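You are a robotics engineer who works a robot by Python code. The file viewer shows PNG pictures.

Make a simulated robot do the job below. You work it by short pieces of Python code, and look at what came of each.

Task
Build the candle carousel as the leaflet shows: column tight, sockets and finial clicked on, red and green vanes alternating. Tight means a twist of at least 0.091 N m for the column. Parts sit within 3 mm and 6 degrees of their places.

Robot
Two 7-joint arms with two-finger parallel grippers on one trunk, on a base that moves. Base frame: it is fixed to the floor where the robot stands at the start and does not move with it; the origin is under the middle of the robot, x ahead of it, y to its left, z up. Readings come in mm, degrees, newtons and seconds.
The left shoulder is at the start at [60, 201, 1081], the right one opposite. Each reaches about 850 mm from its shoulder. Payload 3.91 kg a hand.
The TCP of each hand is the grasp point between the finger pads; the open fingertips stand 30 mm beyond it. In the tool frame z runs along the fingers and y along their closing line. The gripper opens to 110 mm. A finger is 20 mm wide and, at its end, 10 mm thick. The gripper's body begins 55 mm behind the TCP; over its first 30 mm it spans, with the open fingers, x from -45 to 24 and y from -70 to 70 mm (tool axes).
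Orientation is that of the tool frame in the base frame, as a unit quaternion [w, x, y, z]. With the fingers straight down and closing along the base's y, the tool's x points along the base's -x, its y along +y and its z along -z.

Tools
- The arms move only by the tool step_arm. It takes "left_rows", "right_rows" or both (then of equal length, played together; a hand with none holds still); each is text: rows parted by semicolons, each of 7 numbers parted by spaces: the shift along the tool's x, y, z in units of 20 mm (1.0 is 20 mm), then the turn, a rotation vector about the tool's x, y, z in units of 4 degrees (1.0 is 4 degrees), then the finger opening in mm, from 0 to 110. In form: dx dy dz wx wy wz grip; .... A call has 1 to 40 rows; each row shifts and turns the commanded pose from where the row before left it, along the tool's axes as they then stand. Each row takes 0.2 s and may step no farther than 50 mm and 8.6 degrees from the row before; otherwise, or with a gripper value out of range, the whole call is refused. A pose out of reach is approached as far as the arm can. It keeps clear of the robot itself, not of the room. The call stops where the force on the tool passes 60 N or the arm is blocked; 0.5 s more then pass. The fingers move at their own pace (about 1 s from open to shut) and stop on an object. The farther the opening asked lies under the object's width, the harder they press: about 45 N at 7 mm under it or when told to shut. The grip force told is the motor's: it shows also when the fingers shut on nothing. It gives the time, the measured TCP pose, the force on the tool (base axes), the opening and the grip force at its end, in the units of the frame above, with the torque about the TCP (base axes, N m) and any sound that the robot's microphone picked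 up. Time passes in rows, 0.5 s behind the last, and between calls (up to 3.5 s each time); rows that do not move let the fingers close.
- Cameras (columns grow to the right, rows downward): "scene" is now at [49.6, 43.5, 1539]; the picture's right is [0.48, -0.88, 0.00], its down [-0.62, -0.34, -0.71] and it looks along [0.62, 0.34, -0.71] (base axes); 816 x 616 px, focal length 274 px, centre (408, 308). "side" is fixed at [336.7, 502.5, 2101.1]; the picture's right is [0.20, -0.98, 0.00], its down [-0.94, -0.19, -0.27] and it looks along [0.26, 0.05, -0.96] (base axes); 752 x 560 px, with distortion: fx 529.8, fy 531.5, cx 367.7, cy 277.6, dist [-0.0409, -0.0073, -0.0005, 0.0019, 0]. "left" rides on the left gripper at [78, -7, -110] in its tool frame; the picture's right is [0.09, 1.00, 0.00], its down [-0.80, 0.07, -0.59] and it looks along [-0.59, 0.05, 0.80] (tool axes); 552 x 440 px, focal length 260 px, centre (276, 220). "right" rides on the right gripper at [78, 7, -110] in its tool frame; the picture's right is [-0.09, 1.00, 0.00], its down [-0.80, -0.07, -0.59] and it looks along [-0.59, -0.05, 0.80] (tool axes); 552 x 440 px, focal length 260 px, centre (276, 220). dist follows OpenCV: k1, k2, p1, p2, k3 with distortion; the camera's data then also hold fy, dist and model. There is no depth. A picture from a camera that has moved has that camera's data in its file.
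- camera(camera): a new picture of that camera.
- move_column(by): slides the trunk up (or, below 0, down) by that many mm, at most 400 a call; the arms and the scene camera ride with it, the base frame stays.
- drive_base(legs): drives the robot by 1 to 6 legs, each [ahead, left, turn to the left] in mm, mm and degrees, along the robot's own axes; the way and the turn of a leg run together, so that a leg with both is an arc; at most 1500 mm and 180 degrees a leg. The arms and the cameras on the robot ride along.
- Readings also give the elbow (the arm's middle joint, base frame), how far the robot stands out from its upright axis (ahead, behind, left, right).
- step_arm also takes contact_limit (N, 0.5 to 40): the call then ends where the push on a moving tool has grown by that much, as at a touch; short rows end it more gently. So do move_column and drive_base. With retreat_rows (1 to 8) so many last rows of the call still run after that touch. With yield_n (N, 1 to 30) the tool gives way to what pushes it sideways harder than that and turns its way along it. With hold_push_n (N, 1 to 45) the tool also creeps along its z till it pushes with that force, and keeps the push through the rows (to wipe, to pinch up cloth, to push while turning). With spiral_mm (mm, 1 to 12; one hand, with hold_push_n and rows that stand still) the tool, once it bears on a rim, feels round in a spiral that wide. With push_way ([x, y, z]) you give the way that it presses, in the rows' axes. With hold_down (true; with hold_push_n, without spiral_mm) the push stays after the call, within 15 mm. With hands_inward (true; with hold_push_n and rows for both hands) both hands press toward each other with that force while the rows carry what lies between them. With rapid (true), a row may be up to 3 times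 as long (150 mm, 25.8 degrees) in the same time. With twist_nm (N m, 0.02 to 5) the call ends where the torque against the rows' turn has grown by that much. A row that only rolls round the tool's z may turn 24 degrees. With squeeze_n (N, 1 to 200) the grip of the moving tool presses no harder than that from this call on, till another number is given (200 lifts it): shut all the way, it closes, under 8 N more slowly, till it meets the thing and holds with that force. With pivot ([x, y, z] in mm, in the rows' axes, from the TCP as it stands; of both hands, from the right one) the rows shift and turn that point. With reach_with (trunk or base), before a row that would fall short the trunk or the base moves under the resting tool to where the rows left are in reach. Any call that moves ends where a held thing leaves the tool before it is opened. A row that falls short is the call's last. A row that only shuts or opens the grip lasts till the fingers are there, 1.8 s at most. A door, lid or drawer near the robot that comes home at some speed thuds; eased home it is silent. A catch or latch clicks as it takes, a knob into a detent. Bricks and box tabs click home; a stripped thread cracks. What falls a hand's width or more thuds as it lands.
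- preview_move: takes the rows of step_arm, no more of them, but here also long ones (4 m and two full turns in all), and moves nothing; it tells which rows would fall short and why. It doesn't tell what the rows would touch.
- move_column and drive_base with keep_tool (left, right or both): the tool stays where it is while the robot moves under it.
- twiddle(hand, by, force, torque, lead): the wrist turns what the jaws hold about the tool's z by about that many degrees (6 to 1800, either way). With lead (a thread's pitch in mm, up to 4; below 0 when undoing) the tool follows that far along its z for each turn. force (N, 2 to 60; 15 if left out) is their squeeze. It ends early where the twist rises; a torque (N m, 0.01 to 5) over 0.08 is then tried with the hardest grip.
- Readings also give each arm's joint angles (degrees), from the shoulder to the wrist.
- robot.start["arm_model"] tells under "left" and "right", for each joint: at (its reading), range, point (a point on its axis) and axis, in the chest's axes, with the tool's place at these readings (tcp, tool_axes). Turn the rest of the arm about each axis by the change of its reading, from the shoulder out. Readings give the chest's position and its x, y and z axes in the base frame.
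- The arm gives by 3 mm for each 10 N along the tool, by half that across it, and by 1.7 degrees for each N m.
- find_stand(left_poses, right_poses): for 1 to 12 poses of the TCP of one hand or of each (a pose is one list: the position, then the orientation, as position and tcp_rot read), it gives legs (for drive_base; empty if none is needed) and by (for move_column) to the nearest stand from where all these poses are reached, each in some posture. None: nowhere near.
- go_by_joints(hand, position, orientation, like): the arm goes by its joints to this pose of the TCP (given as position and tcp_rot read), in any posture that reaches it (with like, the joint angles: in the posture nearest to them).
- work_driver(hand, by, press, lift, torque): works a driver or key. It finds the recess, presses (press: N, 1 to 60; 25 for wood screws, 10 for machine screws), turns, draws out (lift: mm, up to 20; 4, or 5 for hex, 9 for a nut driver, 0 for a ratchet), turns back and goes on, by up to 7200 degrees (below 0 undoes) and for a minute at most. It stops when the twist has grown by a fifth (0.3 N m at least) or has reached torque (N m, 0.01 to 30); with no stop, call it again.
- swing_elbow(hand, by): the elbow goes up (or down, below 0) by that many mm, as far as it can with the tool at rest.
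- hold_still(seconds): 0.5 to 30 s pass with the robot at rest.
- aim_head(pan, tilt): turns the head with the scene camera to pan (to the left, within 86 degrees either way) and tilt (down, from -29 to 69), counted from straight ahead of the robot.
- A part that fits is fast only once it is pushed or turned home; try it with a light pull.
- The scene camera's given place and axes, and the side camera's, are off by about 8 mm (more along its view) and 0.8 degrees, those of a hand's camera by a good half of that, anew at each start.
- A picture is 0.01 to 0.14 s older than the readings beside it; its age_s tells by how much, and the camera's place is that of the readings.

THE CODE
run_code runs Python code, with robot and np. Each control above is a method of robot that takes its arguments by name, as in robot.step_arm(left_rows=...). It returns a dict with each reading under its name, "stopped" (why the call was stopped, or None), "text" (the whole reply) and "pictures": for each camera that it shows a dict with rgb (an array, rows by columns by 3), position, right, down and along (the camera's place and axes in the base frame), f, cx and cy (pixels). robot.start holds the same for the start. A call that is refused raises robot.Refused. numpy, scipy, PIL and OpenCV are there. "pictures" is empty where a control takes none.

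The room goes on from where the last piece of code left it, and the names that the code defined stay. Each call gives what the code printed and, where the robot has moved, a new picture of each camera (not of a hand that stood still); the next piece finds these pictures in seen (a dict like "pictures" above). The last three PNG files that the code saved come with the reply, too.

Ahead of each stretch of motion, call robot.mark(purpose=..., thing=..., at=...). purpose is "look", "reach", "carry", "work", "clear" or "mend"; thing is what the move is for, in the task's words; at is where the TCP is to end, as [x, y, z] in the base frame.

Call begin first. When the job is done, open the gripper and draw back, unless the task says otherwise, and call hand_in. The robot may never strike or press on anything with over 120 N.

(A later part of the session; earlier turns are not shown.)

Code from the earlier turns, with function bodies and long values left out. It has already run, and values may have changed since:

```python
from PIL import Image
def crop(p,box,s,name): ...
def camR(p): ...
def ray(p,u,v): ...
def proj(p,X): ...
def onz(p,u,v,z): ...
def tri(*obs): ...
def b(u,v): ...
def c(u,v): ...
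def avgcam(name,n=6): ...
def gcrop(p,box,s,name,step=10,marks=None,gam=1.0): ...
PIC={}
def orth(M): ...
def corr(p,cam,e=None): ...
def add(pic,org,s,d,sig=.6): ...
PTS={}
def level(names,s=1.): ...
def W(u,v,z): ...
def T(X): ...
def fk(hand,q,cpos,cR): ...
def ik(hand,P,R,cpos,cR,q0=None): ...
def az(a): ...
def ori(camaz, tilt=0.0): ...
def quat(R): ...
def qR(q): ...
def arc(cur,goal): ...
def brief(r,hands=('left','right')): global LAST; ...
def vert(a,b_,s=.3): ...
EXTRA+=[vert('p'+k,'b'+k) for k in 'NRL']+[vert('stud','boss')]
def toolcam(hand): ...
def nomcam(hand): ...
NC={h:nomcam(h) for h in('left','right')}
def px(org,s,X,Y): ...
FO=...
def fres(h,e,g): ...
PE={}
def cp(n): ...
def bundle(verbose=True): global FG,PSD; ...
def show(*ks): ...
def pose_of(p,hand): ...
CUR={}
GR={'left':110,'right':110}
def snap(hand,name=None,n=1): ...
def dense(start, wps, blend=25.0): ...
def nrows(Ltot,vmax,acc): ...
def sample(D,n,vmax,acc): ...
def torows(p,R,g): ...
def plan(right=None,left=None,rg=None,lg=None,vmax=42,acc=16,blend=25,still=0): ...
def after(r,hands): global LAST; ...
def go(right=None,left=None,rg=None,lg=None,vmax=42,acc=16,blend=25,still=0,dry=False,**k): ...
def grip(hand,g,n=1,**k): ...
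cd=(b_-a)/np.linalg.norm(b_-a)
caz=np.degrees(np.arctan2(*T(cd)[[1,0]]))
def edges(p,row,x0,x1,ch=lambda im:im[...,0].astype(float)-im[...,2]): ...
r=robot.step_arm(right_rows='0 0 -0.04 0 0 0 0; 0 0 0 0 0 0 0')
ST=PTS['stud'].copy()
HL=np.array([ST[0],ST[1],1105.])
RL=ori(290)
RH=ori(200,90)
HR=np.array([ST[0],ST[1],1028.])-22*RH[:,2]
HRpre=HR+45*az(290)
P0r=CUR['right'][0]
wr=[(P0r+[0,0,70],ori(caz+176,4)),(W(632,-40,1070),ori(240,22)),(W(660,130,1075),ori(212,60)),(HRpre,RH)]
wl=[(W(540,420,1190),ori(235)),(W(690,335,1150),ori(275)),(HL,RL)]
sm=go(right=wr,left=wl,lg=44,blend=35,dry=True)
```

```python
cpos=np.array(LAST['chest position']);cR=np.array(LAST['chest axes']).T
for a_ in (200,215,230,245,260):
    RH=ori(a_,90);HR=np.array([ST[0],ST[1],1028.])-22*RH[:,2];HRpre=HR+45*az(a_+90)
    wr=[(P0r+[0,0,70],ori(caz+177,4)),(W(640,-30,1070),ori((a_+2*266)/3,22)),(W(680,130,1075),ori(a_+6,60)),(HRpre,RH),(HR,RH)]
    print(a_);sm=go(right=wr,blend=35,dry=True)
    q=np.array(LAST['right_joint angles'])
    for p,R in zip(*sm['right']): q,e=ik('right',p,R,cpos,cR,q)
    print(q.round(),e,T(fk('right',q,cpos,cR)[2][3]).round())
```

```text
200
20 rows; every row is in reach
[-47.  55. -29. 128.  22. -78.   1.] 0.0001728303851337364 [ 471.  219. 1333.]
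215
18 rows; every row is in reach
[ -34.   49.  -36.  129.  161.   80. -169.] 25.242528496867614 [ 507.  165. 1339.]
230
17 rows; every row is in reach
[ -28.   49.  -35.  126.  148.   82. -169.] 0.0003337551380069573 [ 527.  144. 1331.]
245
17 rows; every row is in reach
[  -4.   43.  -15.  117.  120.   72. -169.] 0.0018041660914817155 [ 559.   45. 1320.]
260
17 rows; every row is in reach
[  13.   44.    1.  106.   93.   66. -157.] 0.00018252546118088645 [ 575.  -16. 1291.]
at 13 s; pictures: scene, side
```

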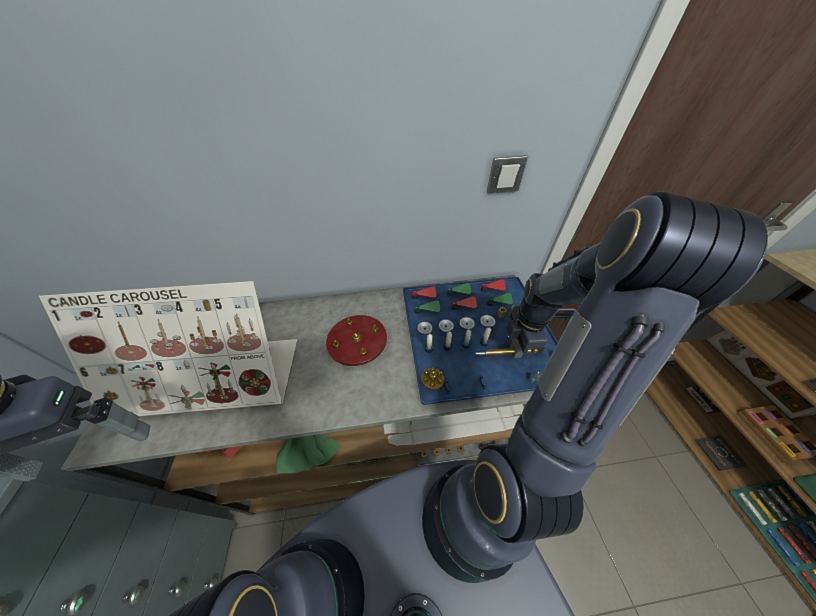

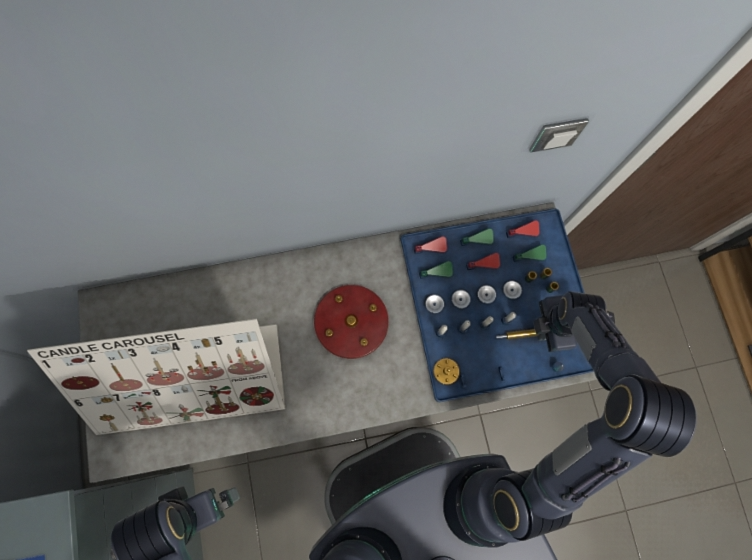

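```python
A=266
RH=ori(A,90);HR=np.array([ST[0],ST[1],1055.])-22*RH[:,2];HRpre=HR+40*az(A)
HL=np.array([ST[0],ST[1],1055.+83-8]);RL=ori(A)
wr=[(P0r+[0,0,70],ori(caz+180,3)),(W(650,-50,1085),ori(A,22)),(W(712,120,1100),ori(A,62)),(HRpre,RH)]
wl=[(W(540,420,1190),ori(225)),(W(690,335,1160),ori(256)),(HL,RL)]
sm=go(right=wr+[(HR,RH)],left=wl,lg=44,blend=35,dry=True)
sm=go(right=wr,left=wl,lg=44,blend=35,dry=True)
q=np.array(LAST['right_joint angles'])
for i in range(0,len(sm['right'][0])):
    p,R=sm['right'][0][i],sm['right'][1][i];q,e=ik('right',p,R,cpos,cR,q)
    if i%2==1: print(T(p).round(),'bot',T(p+R@[66,0,22]).round(),'tip',T(p+R@[-110,0,22]).round(),'cam',T(p+R@[85,7,-112]).round(),'L',T(sm['left'][0][i]).round(),q.round())
```

```text
16 rows; every row is in reach
15 rows; every row is in reach
[ 639. -113.  943.] bot [ 634. -178.  920.] tip [646.  -3. 922.] cam [ 625. -198. 1054.] L [ 429.  616. 1177.] [  13.   16.  -29.  111.  -11.   42. -104.]
[ 641. -102. 1011.] bot [ 636. -165.  982.] tip [ 649.   10. 1001.] cam [ 627. -197. 1113.] L [ 459.  563. 1181.] [  11.    7.  -27.  107.   -8.   57. -105.]
[ 651.  -52. 1074.] bot [ 647. -106. 1030.] tip [ 658.   58. 1093.] cam [ 635. -171. 1148.] L [ 496.  498. 1185.] [  10.    4.  -24.  101.    5.   70. -108.]
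[ 672.   11. 1090.] bot [ 669.  -29. 1034.] tip [ 679.  112. 1138.] cam [ 656. -123. 1130.] L [ 534.  435. 1188.] [  10.    7.  -22.  100.   22.   73. -112.]
[ 696.   77. 1096.] bot [ 695.   54. 1031.] tip [ 702.  162. 1169.] cam [ 680.  -63. 1098.] L [ 591.  391. 1180.] [  11.   13.  -19.  101.   39.   73. -117.]
[ 718.  145. 1091.] bot [ 717.  140. 1021.] tip [ 722.  208. 1184.] cam [ 701.   10. 1055.] L [ 654.  355. 1167.] [  13.   21.  -13.  103.   57.   72. -127.]
[ 734.  218. 1066.] bot [735. 232. 998.] tip [ 737.  253. 1173.] cam [719.  97. 996.] L [ 717.  324. 1145.] [  14.   33.   -6.  104.   75.   72. -141.]
[ 742.  251. 1055.] bot [743. 273. 989.] tip [ 743.  273. 1165.] cam [727. 140. 970.] L [ 746.  313. 1130.] [  15.   40.   -2.  102.   82.   74. -147.]
at 13 s; pictures: scene, side
```

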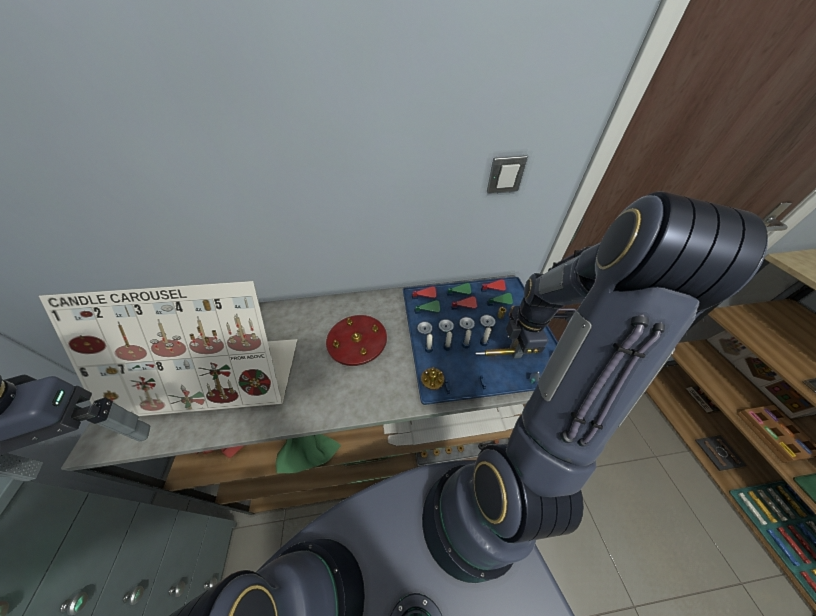

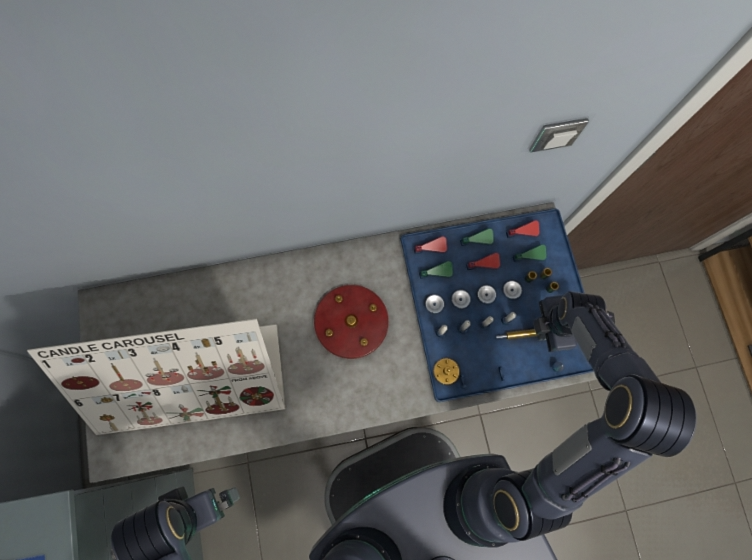

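```python
wr=[(P0r+[0,0,70],ori(caz+180,3)),(W(662,-50,1085),ori(A,22)),(W(728,125,1100),ori(A,62)),(HRpre,RH)]
robot.mark(purpose='carry',thing='column',at=HR.tolist())
r=go(right=wr,left=wl,lg=44,blend=35,vmax=36,acc=12,still=1)
l2=snap('left','l2',3);r4=snap('right','r4',3)
def colpts(hand='right'):
    P,R=CUR[hand];return [P+R@np.array(x) for x in([66,0,23],[-83,0,23],[-110,0,23])]
gcrop(l2,(140,0,420,260),4,'a.png',step=20,gam=.9,marks=proj(cp('l2'),colpts()+[PTS[k] for k in('stud','pN','pR','pL','bF')]))
gcrop(r4,(140,0,420,280),4,'b.png',step=20,gam=.8,marks=proj(cp('r4'),colpts()+[CUR['left'][0]+CUR['left'][1]@np.array([9.25*a_,23*b_,30.5]) for a_ in(1,-1) for b_ in (1,-1)]));
```

```text
t 18.1  {"left joints allow a turn about the tool's z of": [290.0, -70.0], "right joints allow a turn about the tool's z of": [320.0, -20.0]}
  right [ 745.4  249.  1055.8] rd [-1.4  1.4 -3.3] F [ 0.6 -0.4 -0.5] M [-0.01  0.   -0.02] grip 14.6 44.7 q [16, 40, 0, 102, 81, 73, -147] elb [ 553.  -34. 1305.]
  left [ 744.5  313.7 1131.3] rd [-1.  -1.1  0.6] F [-0.3  0.  -0.3] M [ 0.03  0.01 -0.02] grip 44.1 0.0 q [-30, 54, 13, 45, -26, 94, 111] elb [ 458.  444. 1311.]
   err [ 3.9 -2.1  0.8] [-0.23  0.05 -0.33]
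   err [-1.4  0.8  1.3] [ 0.11  0.14 -0.15]
at 18 s; pictures: scene, right, left, side, a.png, b.png
```

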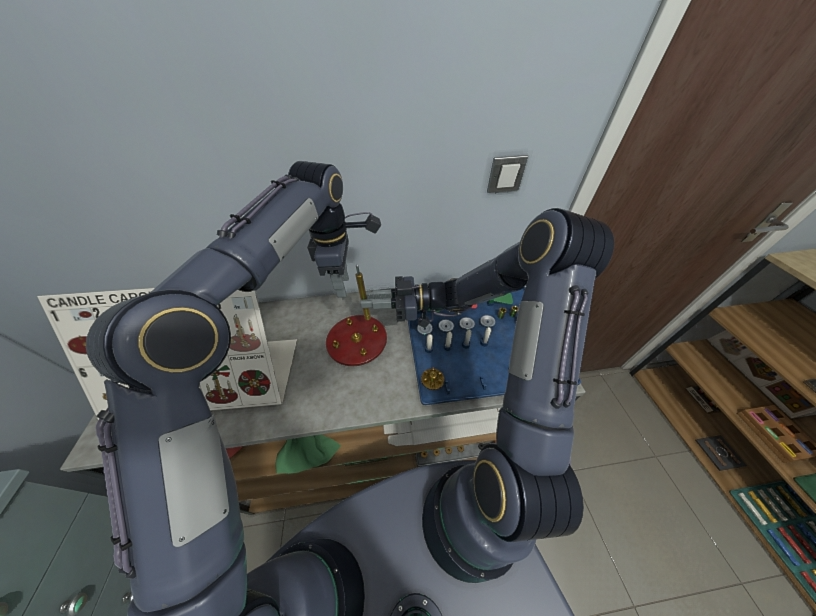

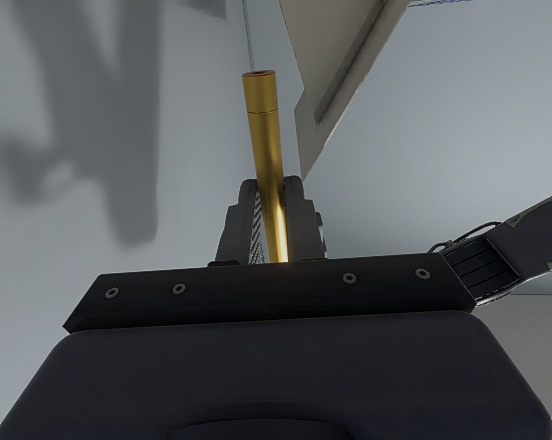

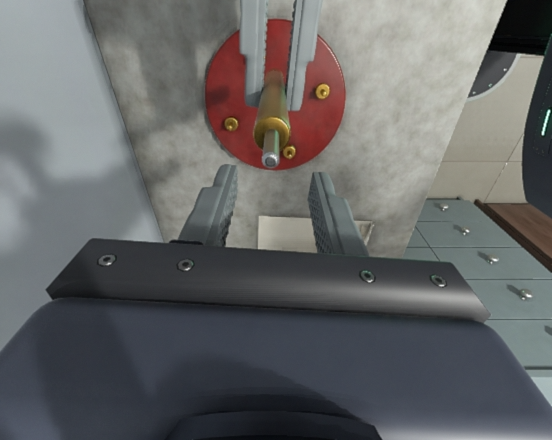

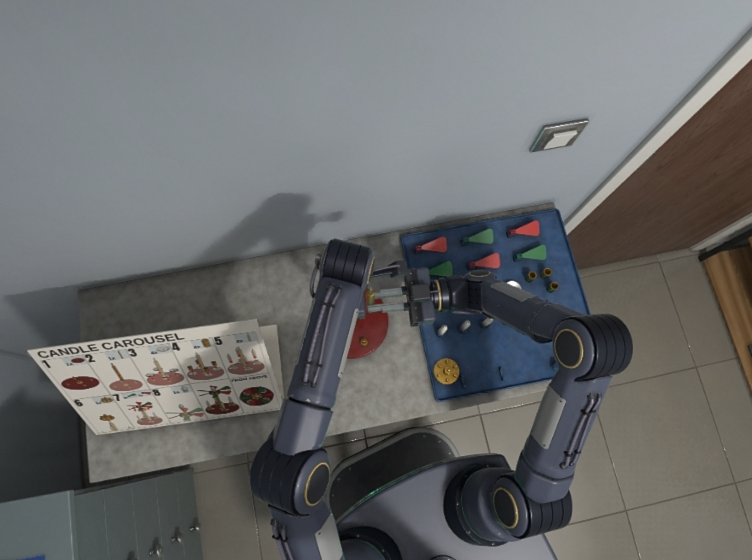

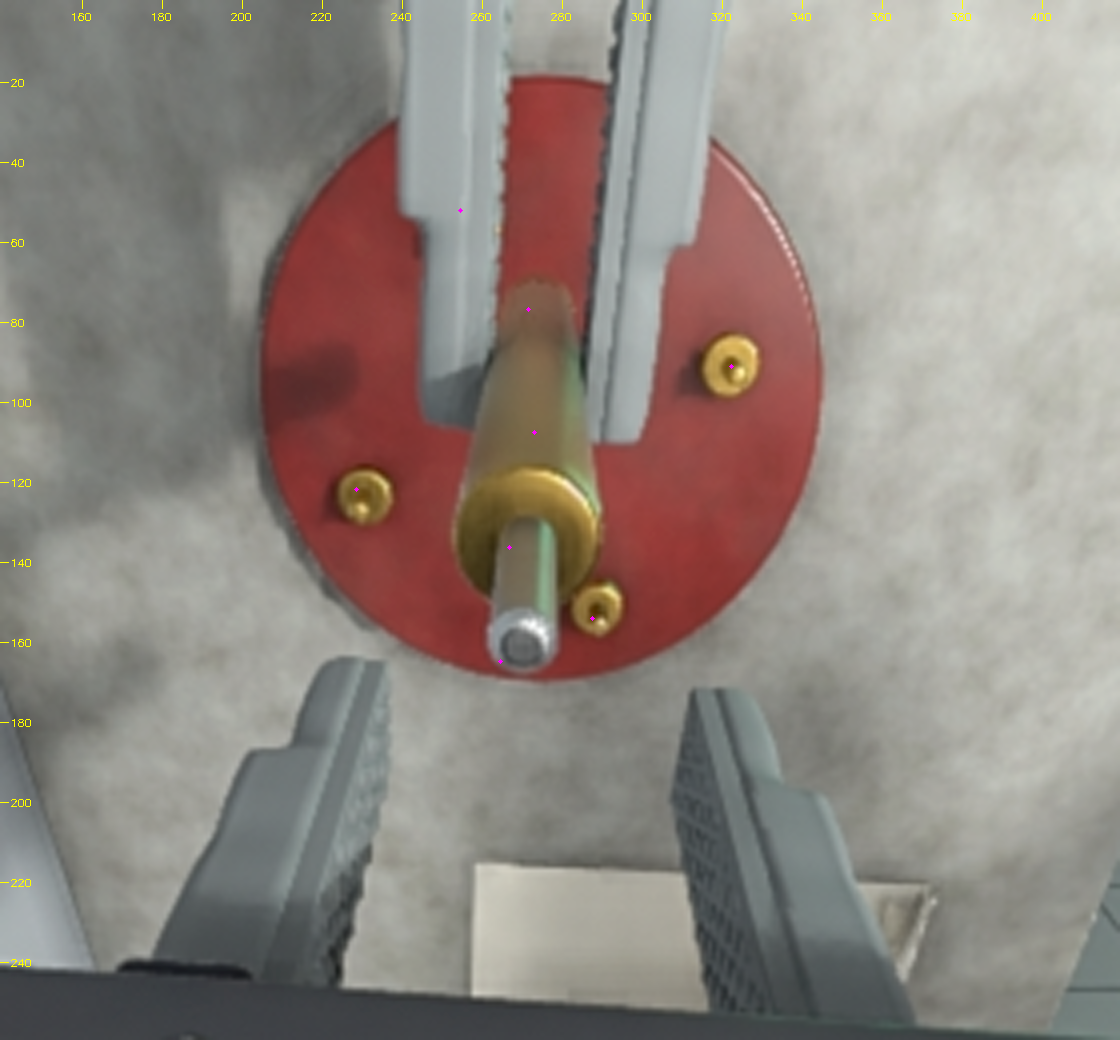

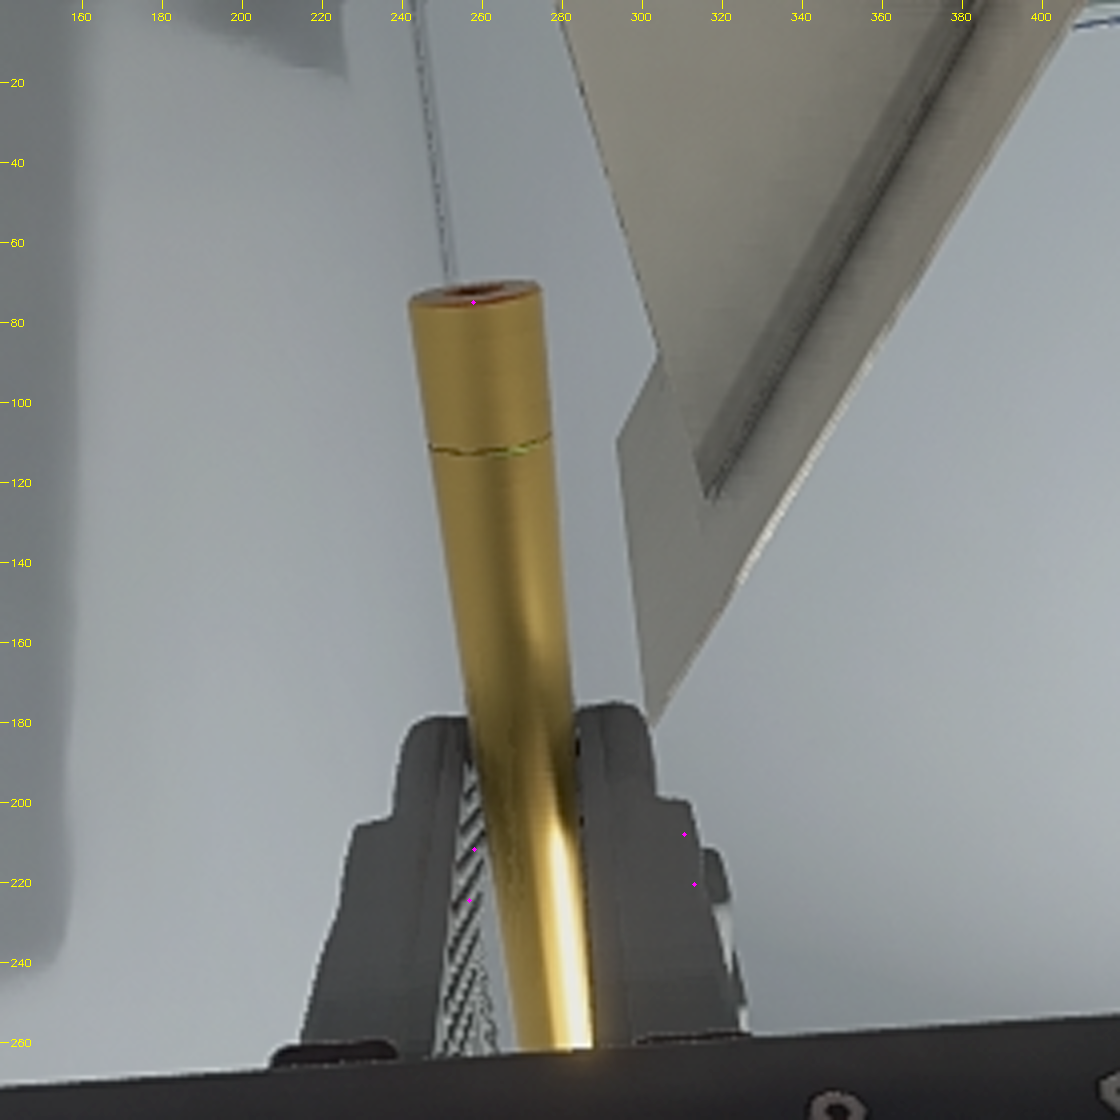

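```python
def tc(hand): return corr(NC[hand],hand)   # calibrated camera in the tool frame
def tool_onz(hand,uv,z): return onz(tc(hand),uv[0],uv[1],z)
Pl,Rl=CUR['left']
pred=[Rl.T@(x-Pl) for x in colpts()];print('pred',pred)
sh=px((140,0),4,527,537);tp=px((140,0),4,522,643)
for dz in(-3,0,3):
    s_=tool_onz('left',sh,pred[1][2]+dz);t_=tool_onz('left',tp,pred[2][2]+dz+1)
    print(dz,s_,t_,'dia',np.linalg.norm(tool_onz('left',px((140,0),4,454,531),s_[2])-tool_onz('left',px((140,0),4,601,543),s_[2])))
add('l2',(140,0),4,dict(bN=(730,366),bF=(364,496),bL=(596,608),pN=(736,373),pF=(359,513),pL=(600,623)),.5)
EXTRA.append(vert('pF','bF'))
s_=tool_onz('left',sh,pred[1][2])
d=-(Rl@np.array([s_[0],s_[1],0]));print(T(d))
r=go(right=[(CUR['right'][0]+d,RH)],vmax=16,acc=8,still=1)
l3=snap('left','l3',3)
Pl,Rl=CUR['left'];pred=[Rl.T@(x-Pl) for x in colpts()];print('pred',pred)
gcrop(l3,(190,60,370,260),6,'a.png',step=20,gam=.9,marks=proj(tc('left'),[[0,0,z] for z in(pred[0][2],pred[1][2],pred[2][2])]));
```

```text
pred [array([ 41.97,  -6.  , 141.41]), array([41.11, -5.71, -7.59]), array([ 40.95,  -5.66, -34.59])]
-3 [ 43.24  -4.01 -10.59] [ 43.57  -4.05 -36.59] dia 14.487919617301685
0 [42.25 -3.98 -7.59] [ 42.25  -4.01 -33.59] dia 14.912841786926878
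3 [41.25 -3.94 -4.59] [ 40.93  -3.96 -30.59] dia 15.337763956552067
[-0.91 42.42  0.08]
t 19.3  {"right joints allow a turn about the tool's z of": [320.0, -20.0]}
  right [ 742.5  292.4 1055.4] rd [ 0.2  1.  -2. ] F [ 0.7  0.3 -0.6] M [-0.03  0.    0.  ] grip 14.6 44.9 q [12, 42, 2, 102, 85, 68, -148] elb [ 566.  -16. 1303.]
   err [-2.   1.  -0.5] [0.34 0.12 0.17]
pred [array([ -1.69,   0.39, 141.6 ]), array([-1.08,  0.42, -7.39]), array([ -0.97,   0.42, -34.39])]
at 19 s; pictures: scene, right, side, a.png
```

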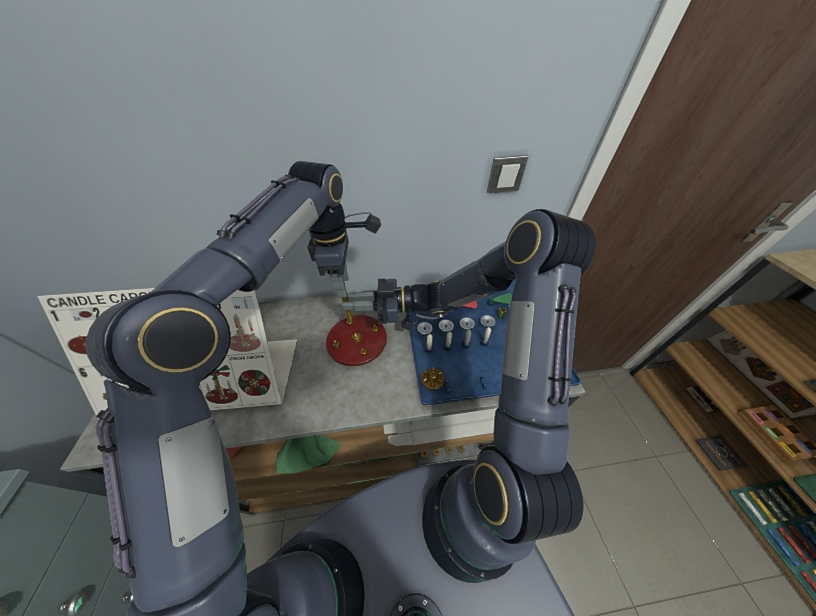

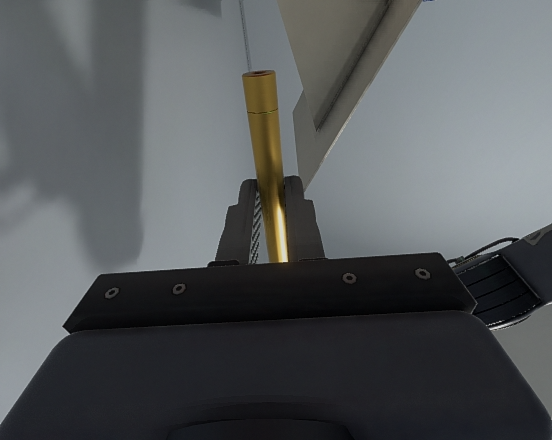

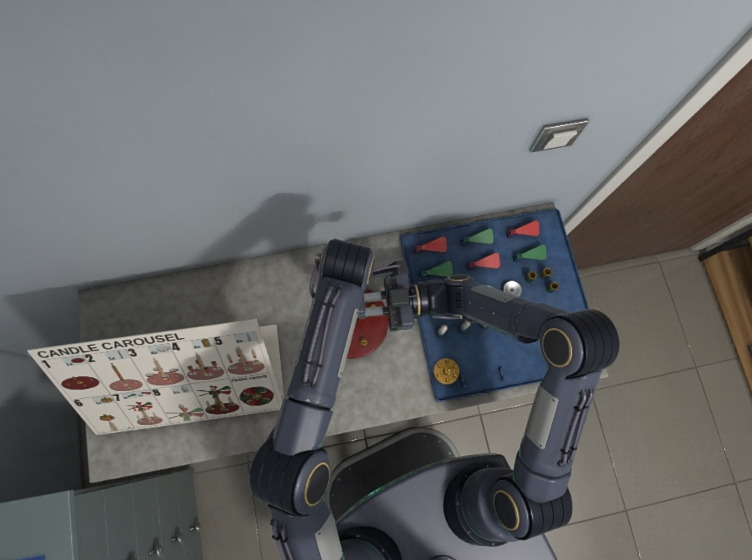

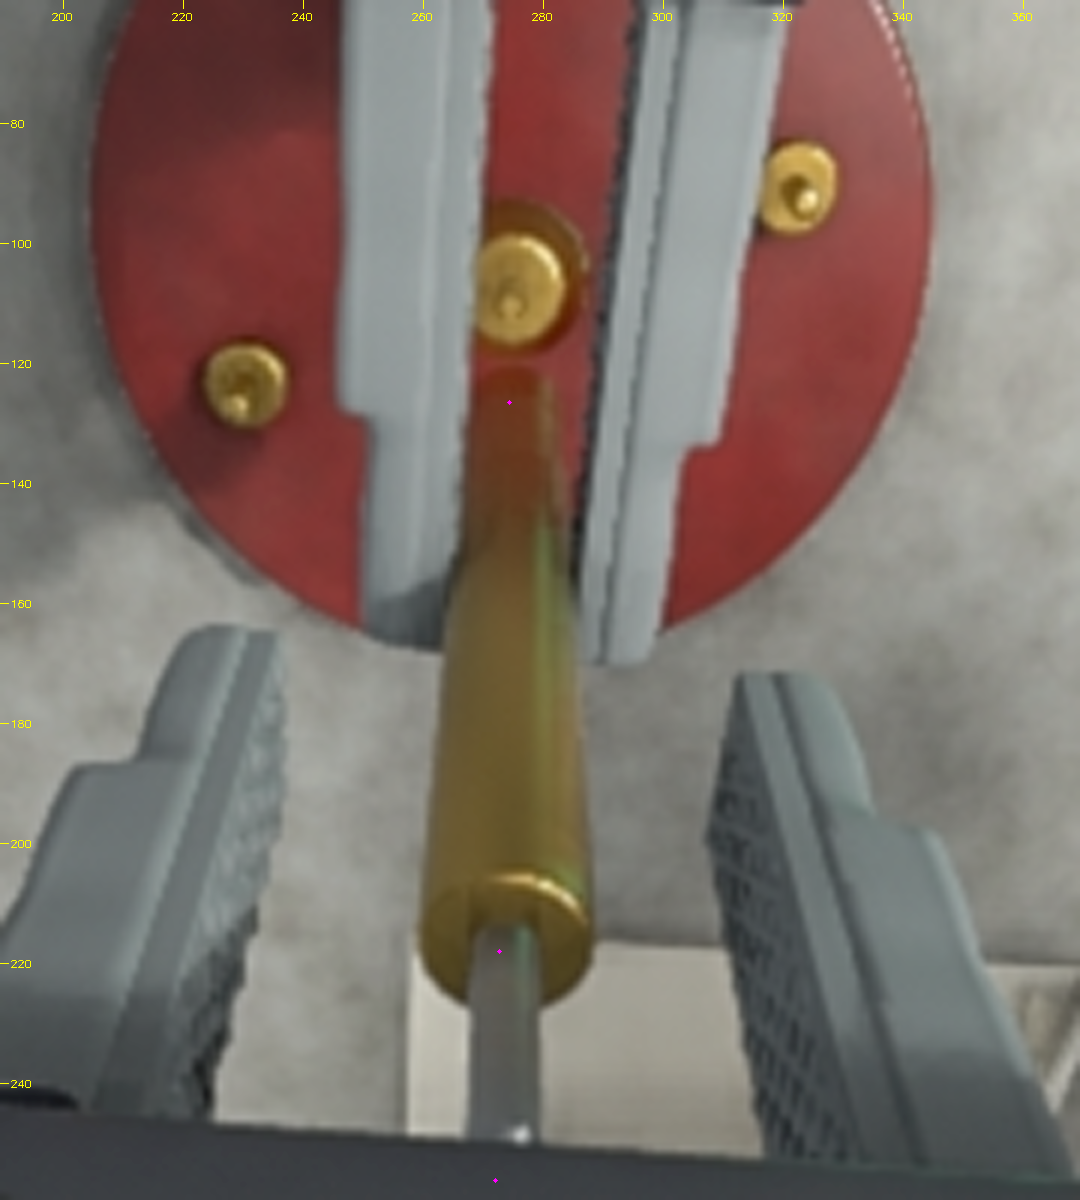

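```python
add('l3',(190,60),6,dict(stud=(511,303),boss=(518,290),bN=(797,189),bF=(245,384),pN=(805,201),pF=(237,406)),.5)
FO['left']+=[((10,-22.05,30),px((190,60),6,278,633)),((10,22.05,30),px((190,60),6,738,674)),((-10,22.05,30),px((190,60),6,705,838))]
robot.mark(purpose='carry',thing='column',at=CUR['left'][0].tolist())
r=grip('left',0)
if 13<r['left_grip_width']<17:
    r=grip('right',36)
    l4=snap('left','l4',3)
    Rh=ori(274,35);Ch=W(727,244,906);Ph=Ch-Rh@np.array([9.3,0,30])
    Pr,Rr=CUR['right'];Pl,Rl=CUR['left']
    wr=[(Pr-48*Rr[:,2],ori(A,86)),(Ph+[0,0,45]+8*az(270),ori(272,45)),(Ph+[0,0,8],Rh)]
    wl=[(np.array([ST[0],ST[1],Pl[2]]),RL),(np.array([ST[0],ST[1],922+12+142.]),RL)]
    robot.mark(purpose='carry',thing='column',at=wl[-1][0].tolist())
    kw,sm=plan(right=wr,left=[(Pl,Rl)],vmax=36,acc=12,rg=lambda i,n:36 if i<5 else 0)
    n=len(sm['right'][0])-1
    k0=4;pl,Rl_=sample(dense((Pl,Rl),wl[1:]),n-k0,14,6)
    kw['left_rows']='; '.join(['0 0 0 0 0 0 0']*k0+torows(pl,Rl_,0))
    print(n,robot.preview_move(**kw)['text'])
    print([T(p).round() for p in sm['right'][0]])
```

```text
t 20.2  {'left_mean force': [-0.85, -0.22, 0.01], 'right_mean force': [0.6, 0.06, -0.68], "left joints allow a turn about the tool's z of": [290.0, -70.0]}
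  left [ 744.   313.  1131.2] rd [0.3 0.9 0.6] F [-1.  -0.3  0.2] M [0.04 0.17 0.  ] grip 15.3 44.6 q [-30, 54, 13, 45, -26, 95, 111] elb [ 459.  446. 1313.]
t 21.2  {'left_mean force': [-1.05, 0.43, 0.03], 'right_mean force': [0.99, -0.26, -0.22], "right joints allow a turn about the tool's z of": [320.0, -20.0]}
  right [ 742.1  292.6 1055.7] rd [ 0.2  1.1 -2. ] F [ 0.3 -0.   0.2] M [-0.01 -0.04  0.01] grip 35.6 0.1 q [12, 42, 2, 102, 85, 68, -148] elb [ 566.  -16. 1303.]
12 every row is in reach
[array([ 742.,  293., 1056.]), array([ 742.,  284., 1056.]), array([ 740.,  265., 1055.]), array([ 738.,  246., 1050.]), array([ 737.,  241., 1040.]), array([ 735.,  238., 1028.]), array([ 733.,  235., 1017.]), array([ 731.,  232., 1005.]), array([730., 230., 994.]), array([728., 228., 980.]), array([728., 231., 962.]), array([728., 233., 949.]), array([728., 234., 944.])]
at 21 s; pictures: scene, right, left, side
```

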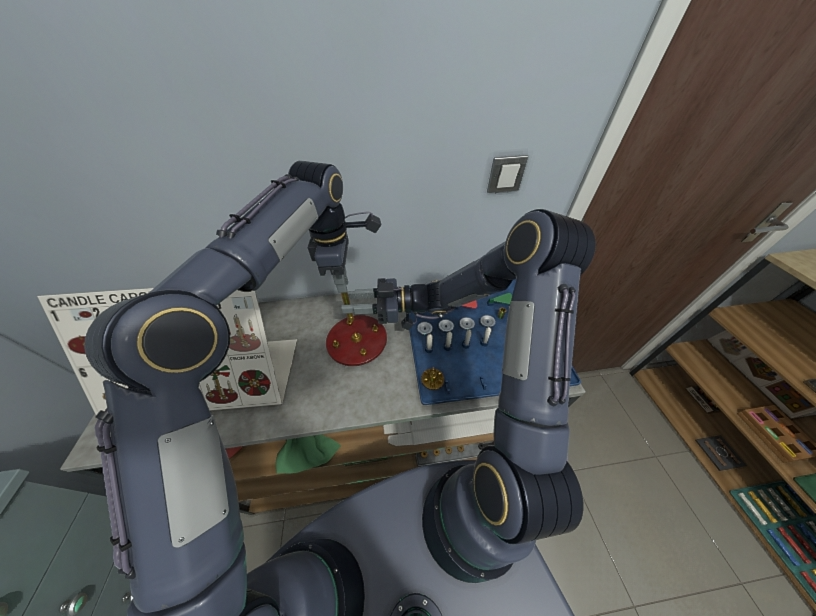

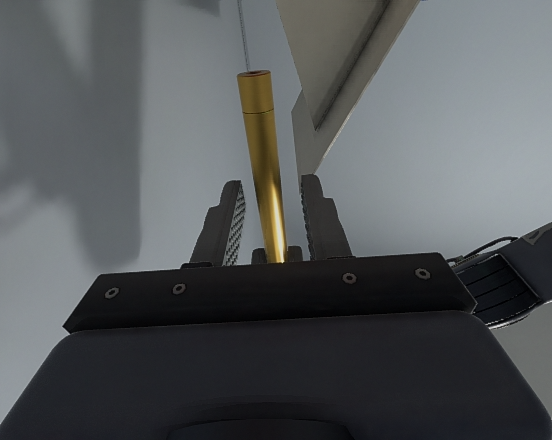

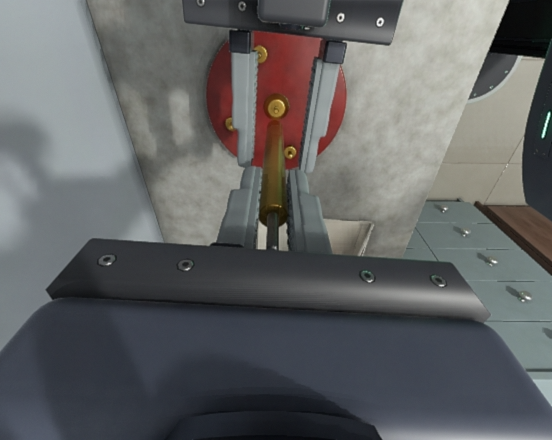

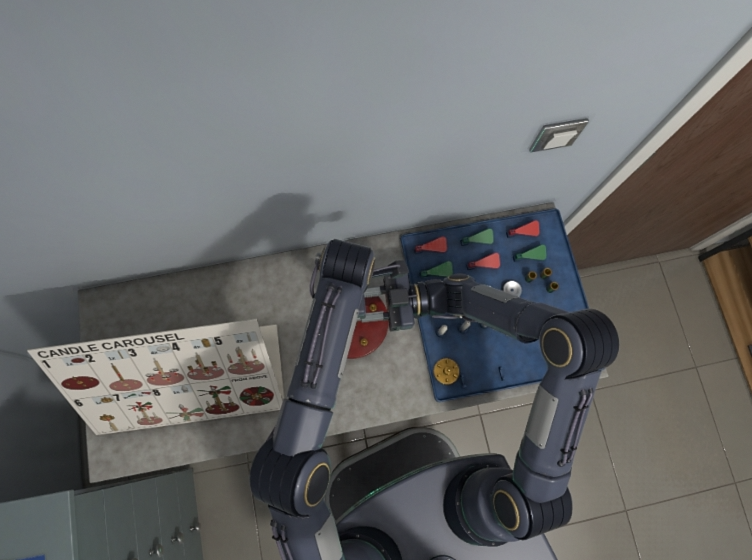

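```python
r=robot.step_arm(**kw);GR['right']=0;after(r,['right','left'])
l5=snap('left','l5',3);r5=snap('right','r5',3)
Pl,Rl=CUR['left']
gcrop(l5,(190,40,370,230),6,'a.png',step=20,gam=.9,marks=np.vstack([proj(tc('left'),[[0,0,141.6]]),proj(cp('l5'),[PTS[k] for k in('stud','boss','bN','bF','bL')])]))
gcrop(r5,(130,90,420,280),4,'b.png',step=20,gam=.8,marks=proj(cp('r5'),[PTS[k] for k in('stud','boss','pN','pF','pL','pR')]+[Pl+Rl@[0,0,141.6]]));
```

```text
t 24.1  {"left joints allow a turn about the tool's z of": [300.0, -70.0], "right joints allow a turn about the tool's z of": [300.0, -130.0]}
  right [729.4 233.3 944. ] rd [-0.6  1.8 -0.4] F [-0.7 -0.4 -0.5] M [-0.    0.02 -0.01] grip 0.1 34.3 q [-10, 38, -20, 99, 39, 46, -114] elb [ 530.   53. 1342.]
  left [ 744.9  311.3 1075.8] rd [1.1 0.1 0. ] F [-0.1  0.3  0.2] M [0.02 0.   0.02] grip 15.3 45.5 q [-28, 55, 14, 54, -28, 85, 114] elb [ 464.  453. 1305.]
Traceback (most recent call last):
  File "code27", line 6, in <module>
    gcrop(r5,(130,90,420,280),4,'b.png',step=20,gam=.8,marks=proj(cp('r5'),[PTS[k] for k in('stud','boss','pN','pF','pL','pR')]+[Pl+Rl@[0,0,141.6]]));
                                                                            ~~~^^^
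KeyError: 'pF'
at 24 s; pictures: scene, right, left, side, a.png
```

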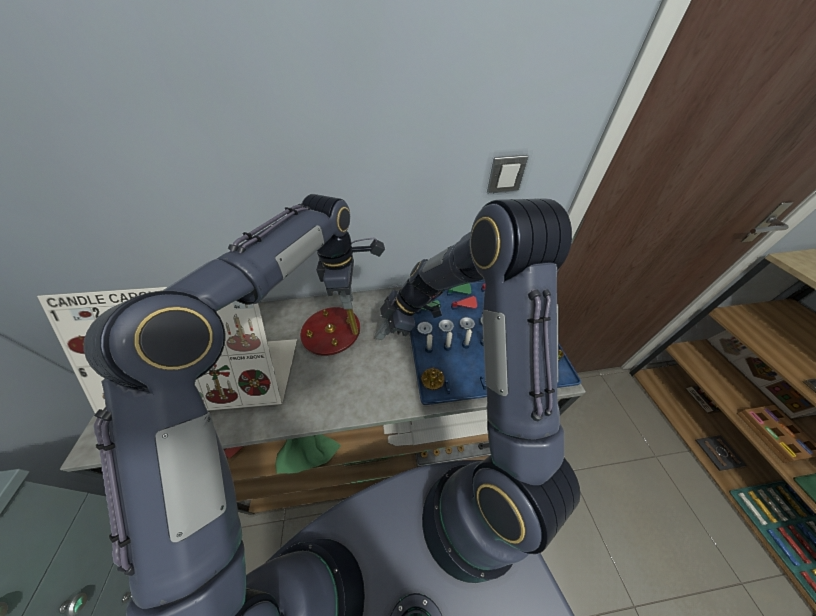

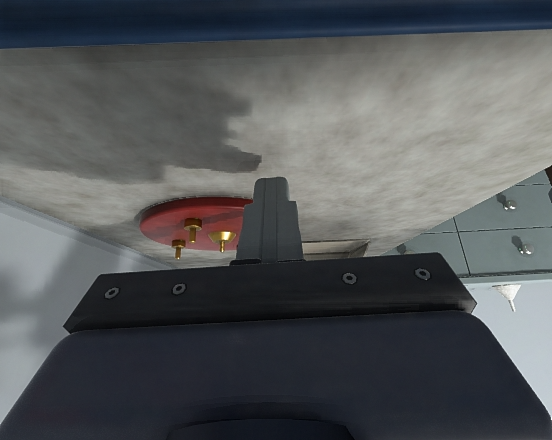

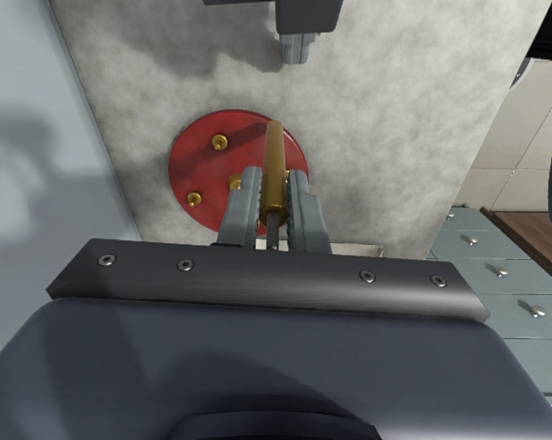

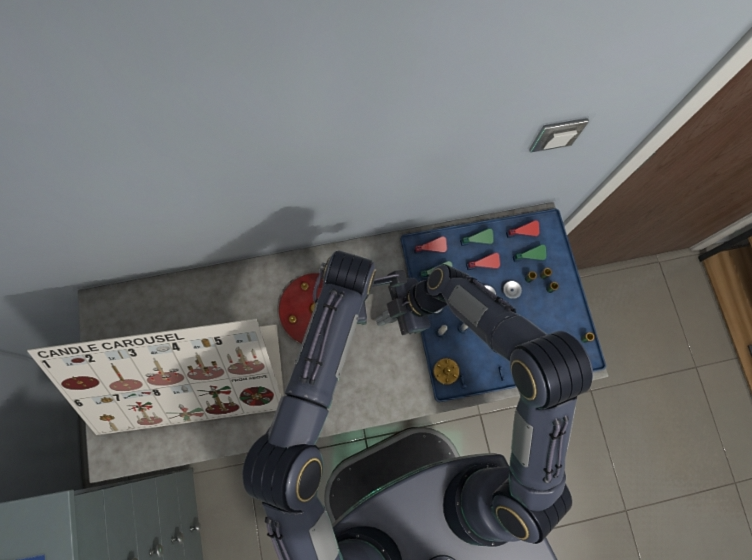

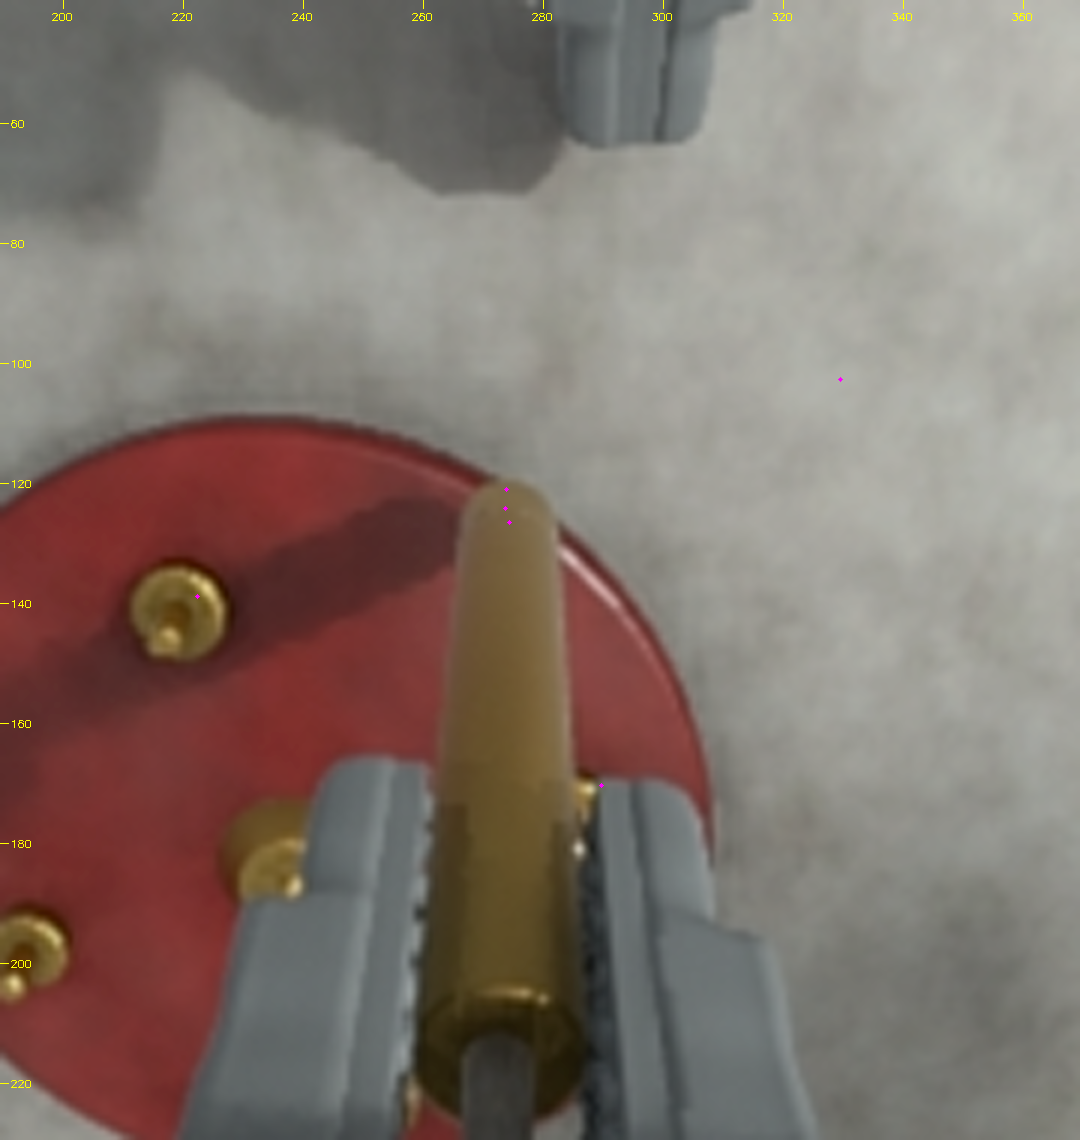

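```python
print(r['text'][-400:])
sd2=snap('side','sd2',3);sc2=snap('scene','sc2',3)
gcrop(r5,(130,190,260,272),9,'a.png',gam=.8)
im=np.hstack([gcrop(sc2,(292,222,392,362),6,None,gam=.8),gcrop(sd2,(245,235,385,375),6,None,gam=.8)]);Image.fromarray(im).save('b.png')
gcrop(l5,(160,100,260,240),7,'c.png',gam=.9);
```

```text
low a turn about the tool's z of: [300.0, -70.0]
right joints allow a turn about the tool's z of: [300.0, -130.0]
trunk travel left (down, up): [-525.0, 65.0]
robot x, y, heading: [104.7, 294.5, 37.5]
stands out: [599.0, 287.0, 295.0, 312.0]
chest position: [106.7, 296.3, 1078.4]
chest axes: [[0.7945, 0.6072, -0.0024], [-0.6072, 0.7945, 0.0007], [0.0024, 0.0009, 1.0]]
head pan, tilt: [-22.0, 48.0]
at 24 s; pictures: a.png, b.png, c.png
```

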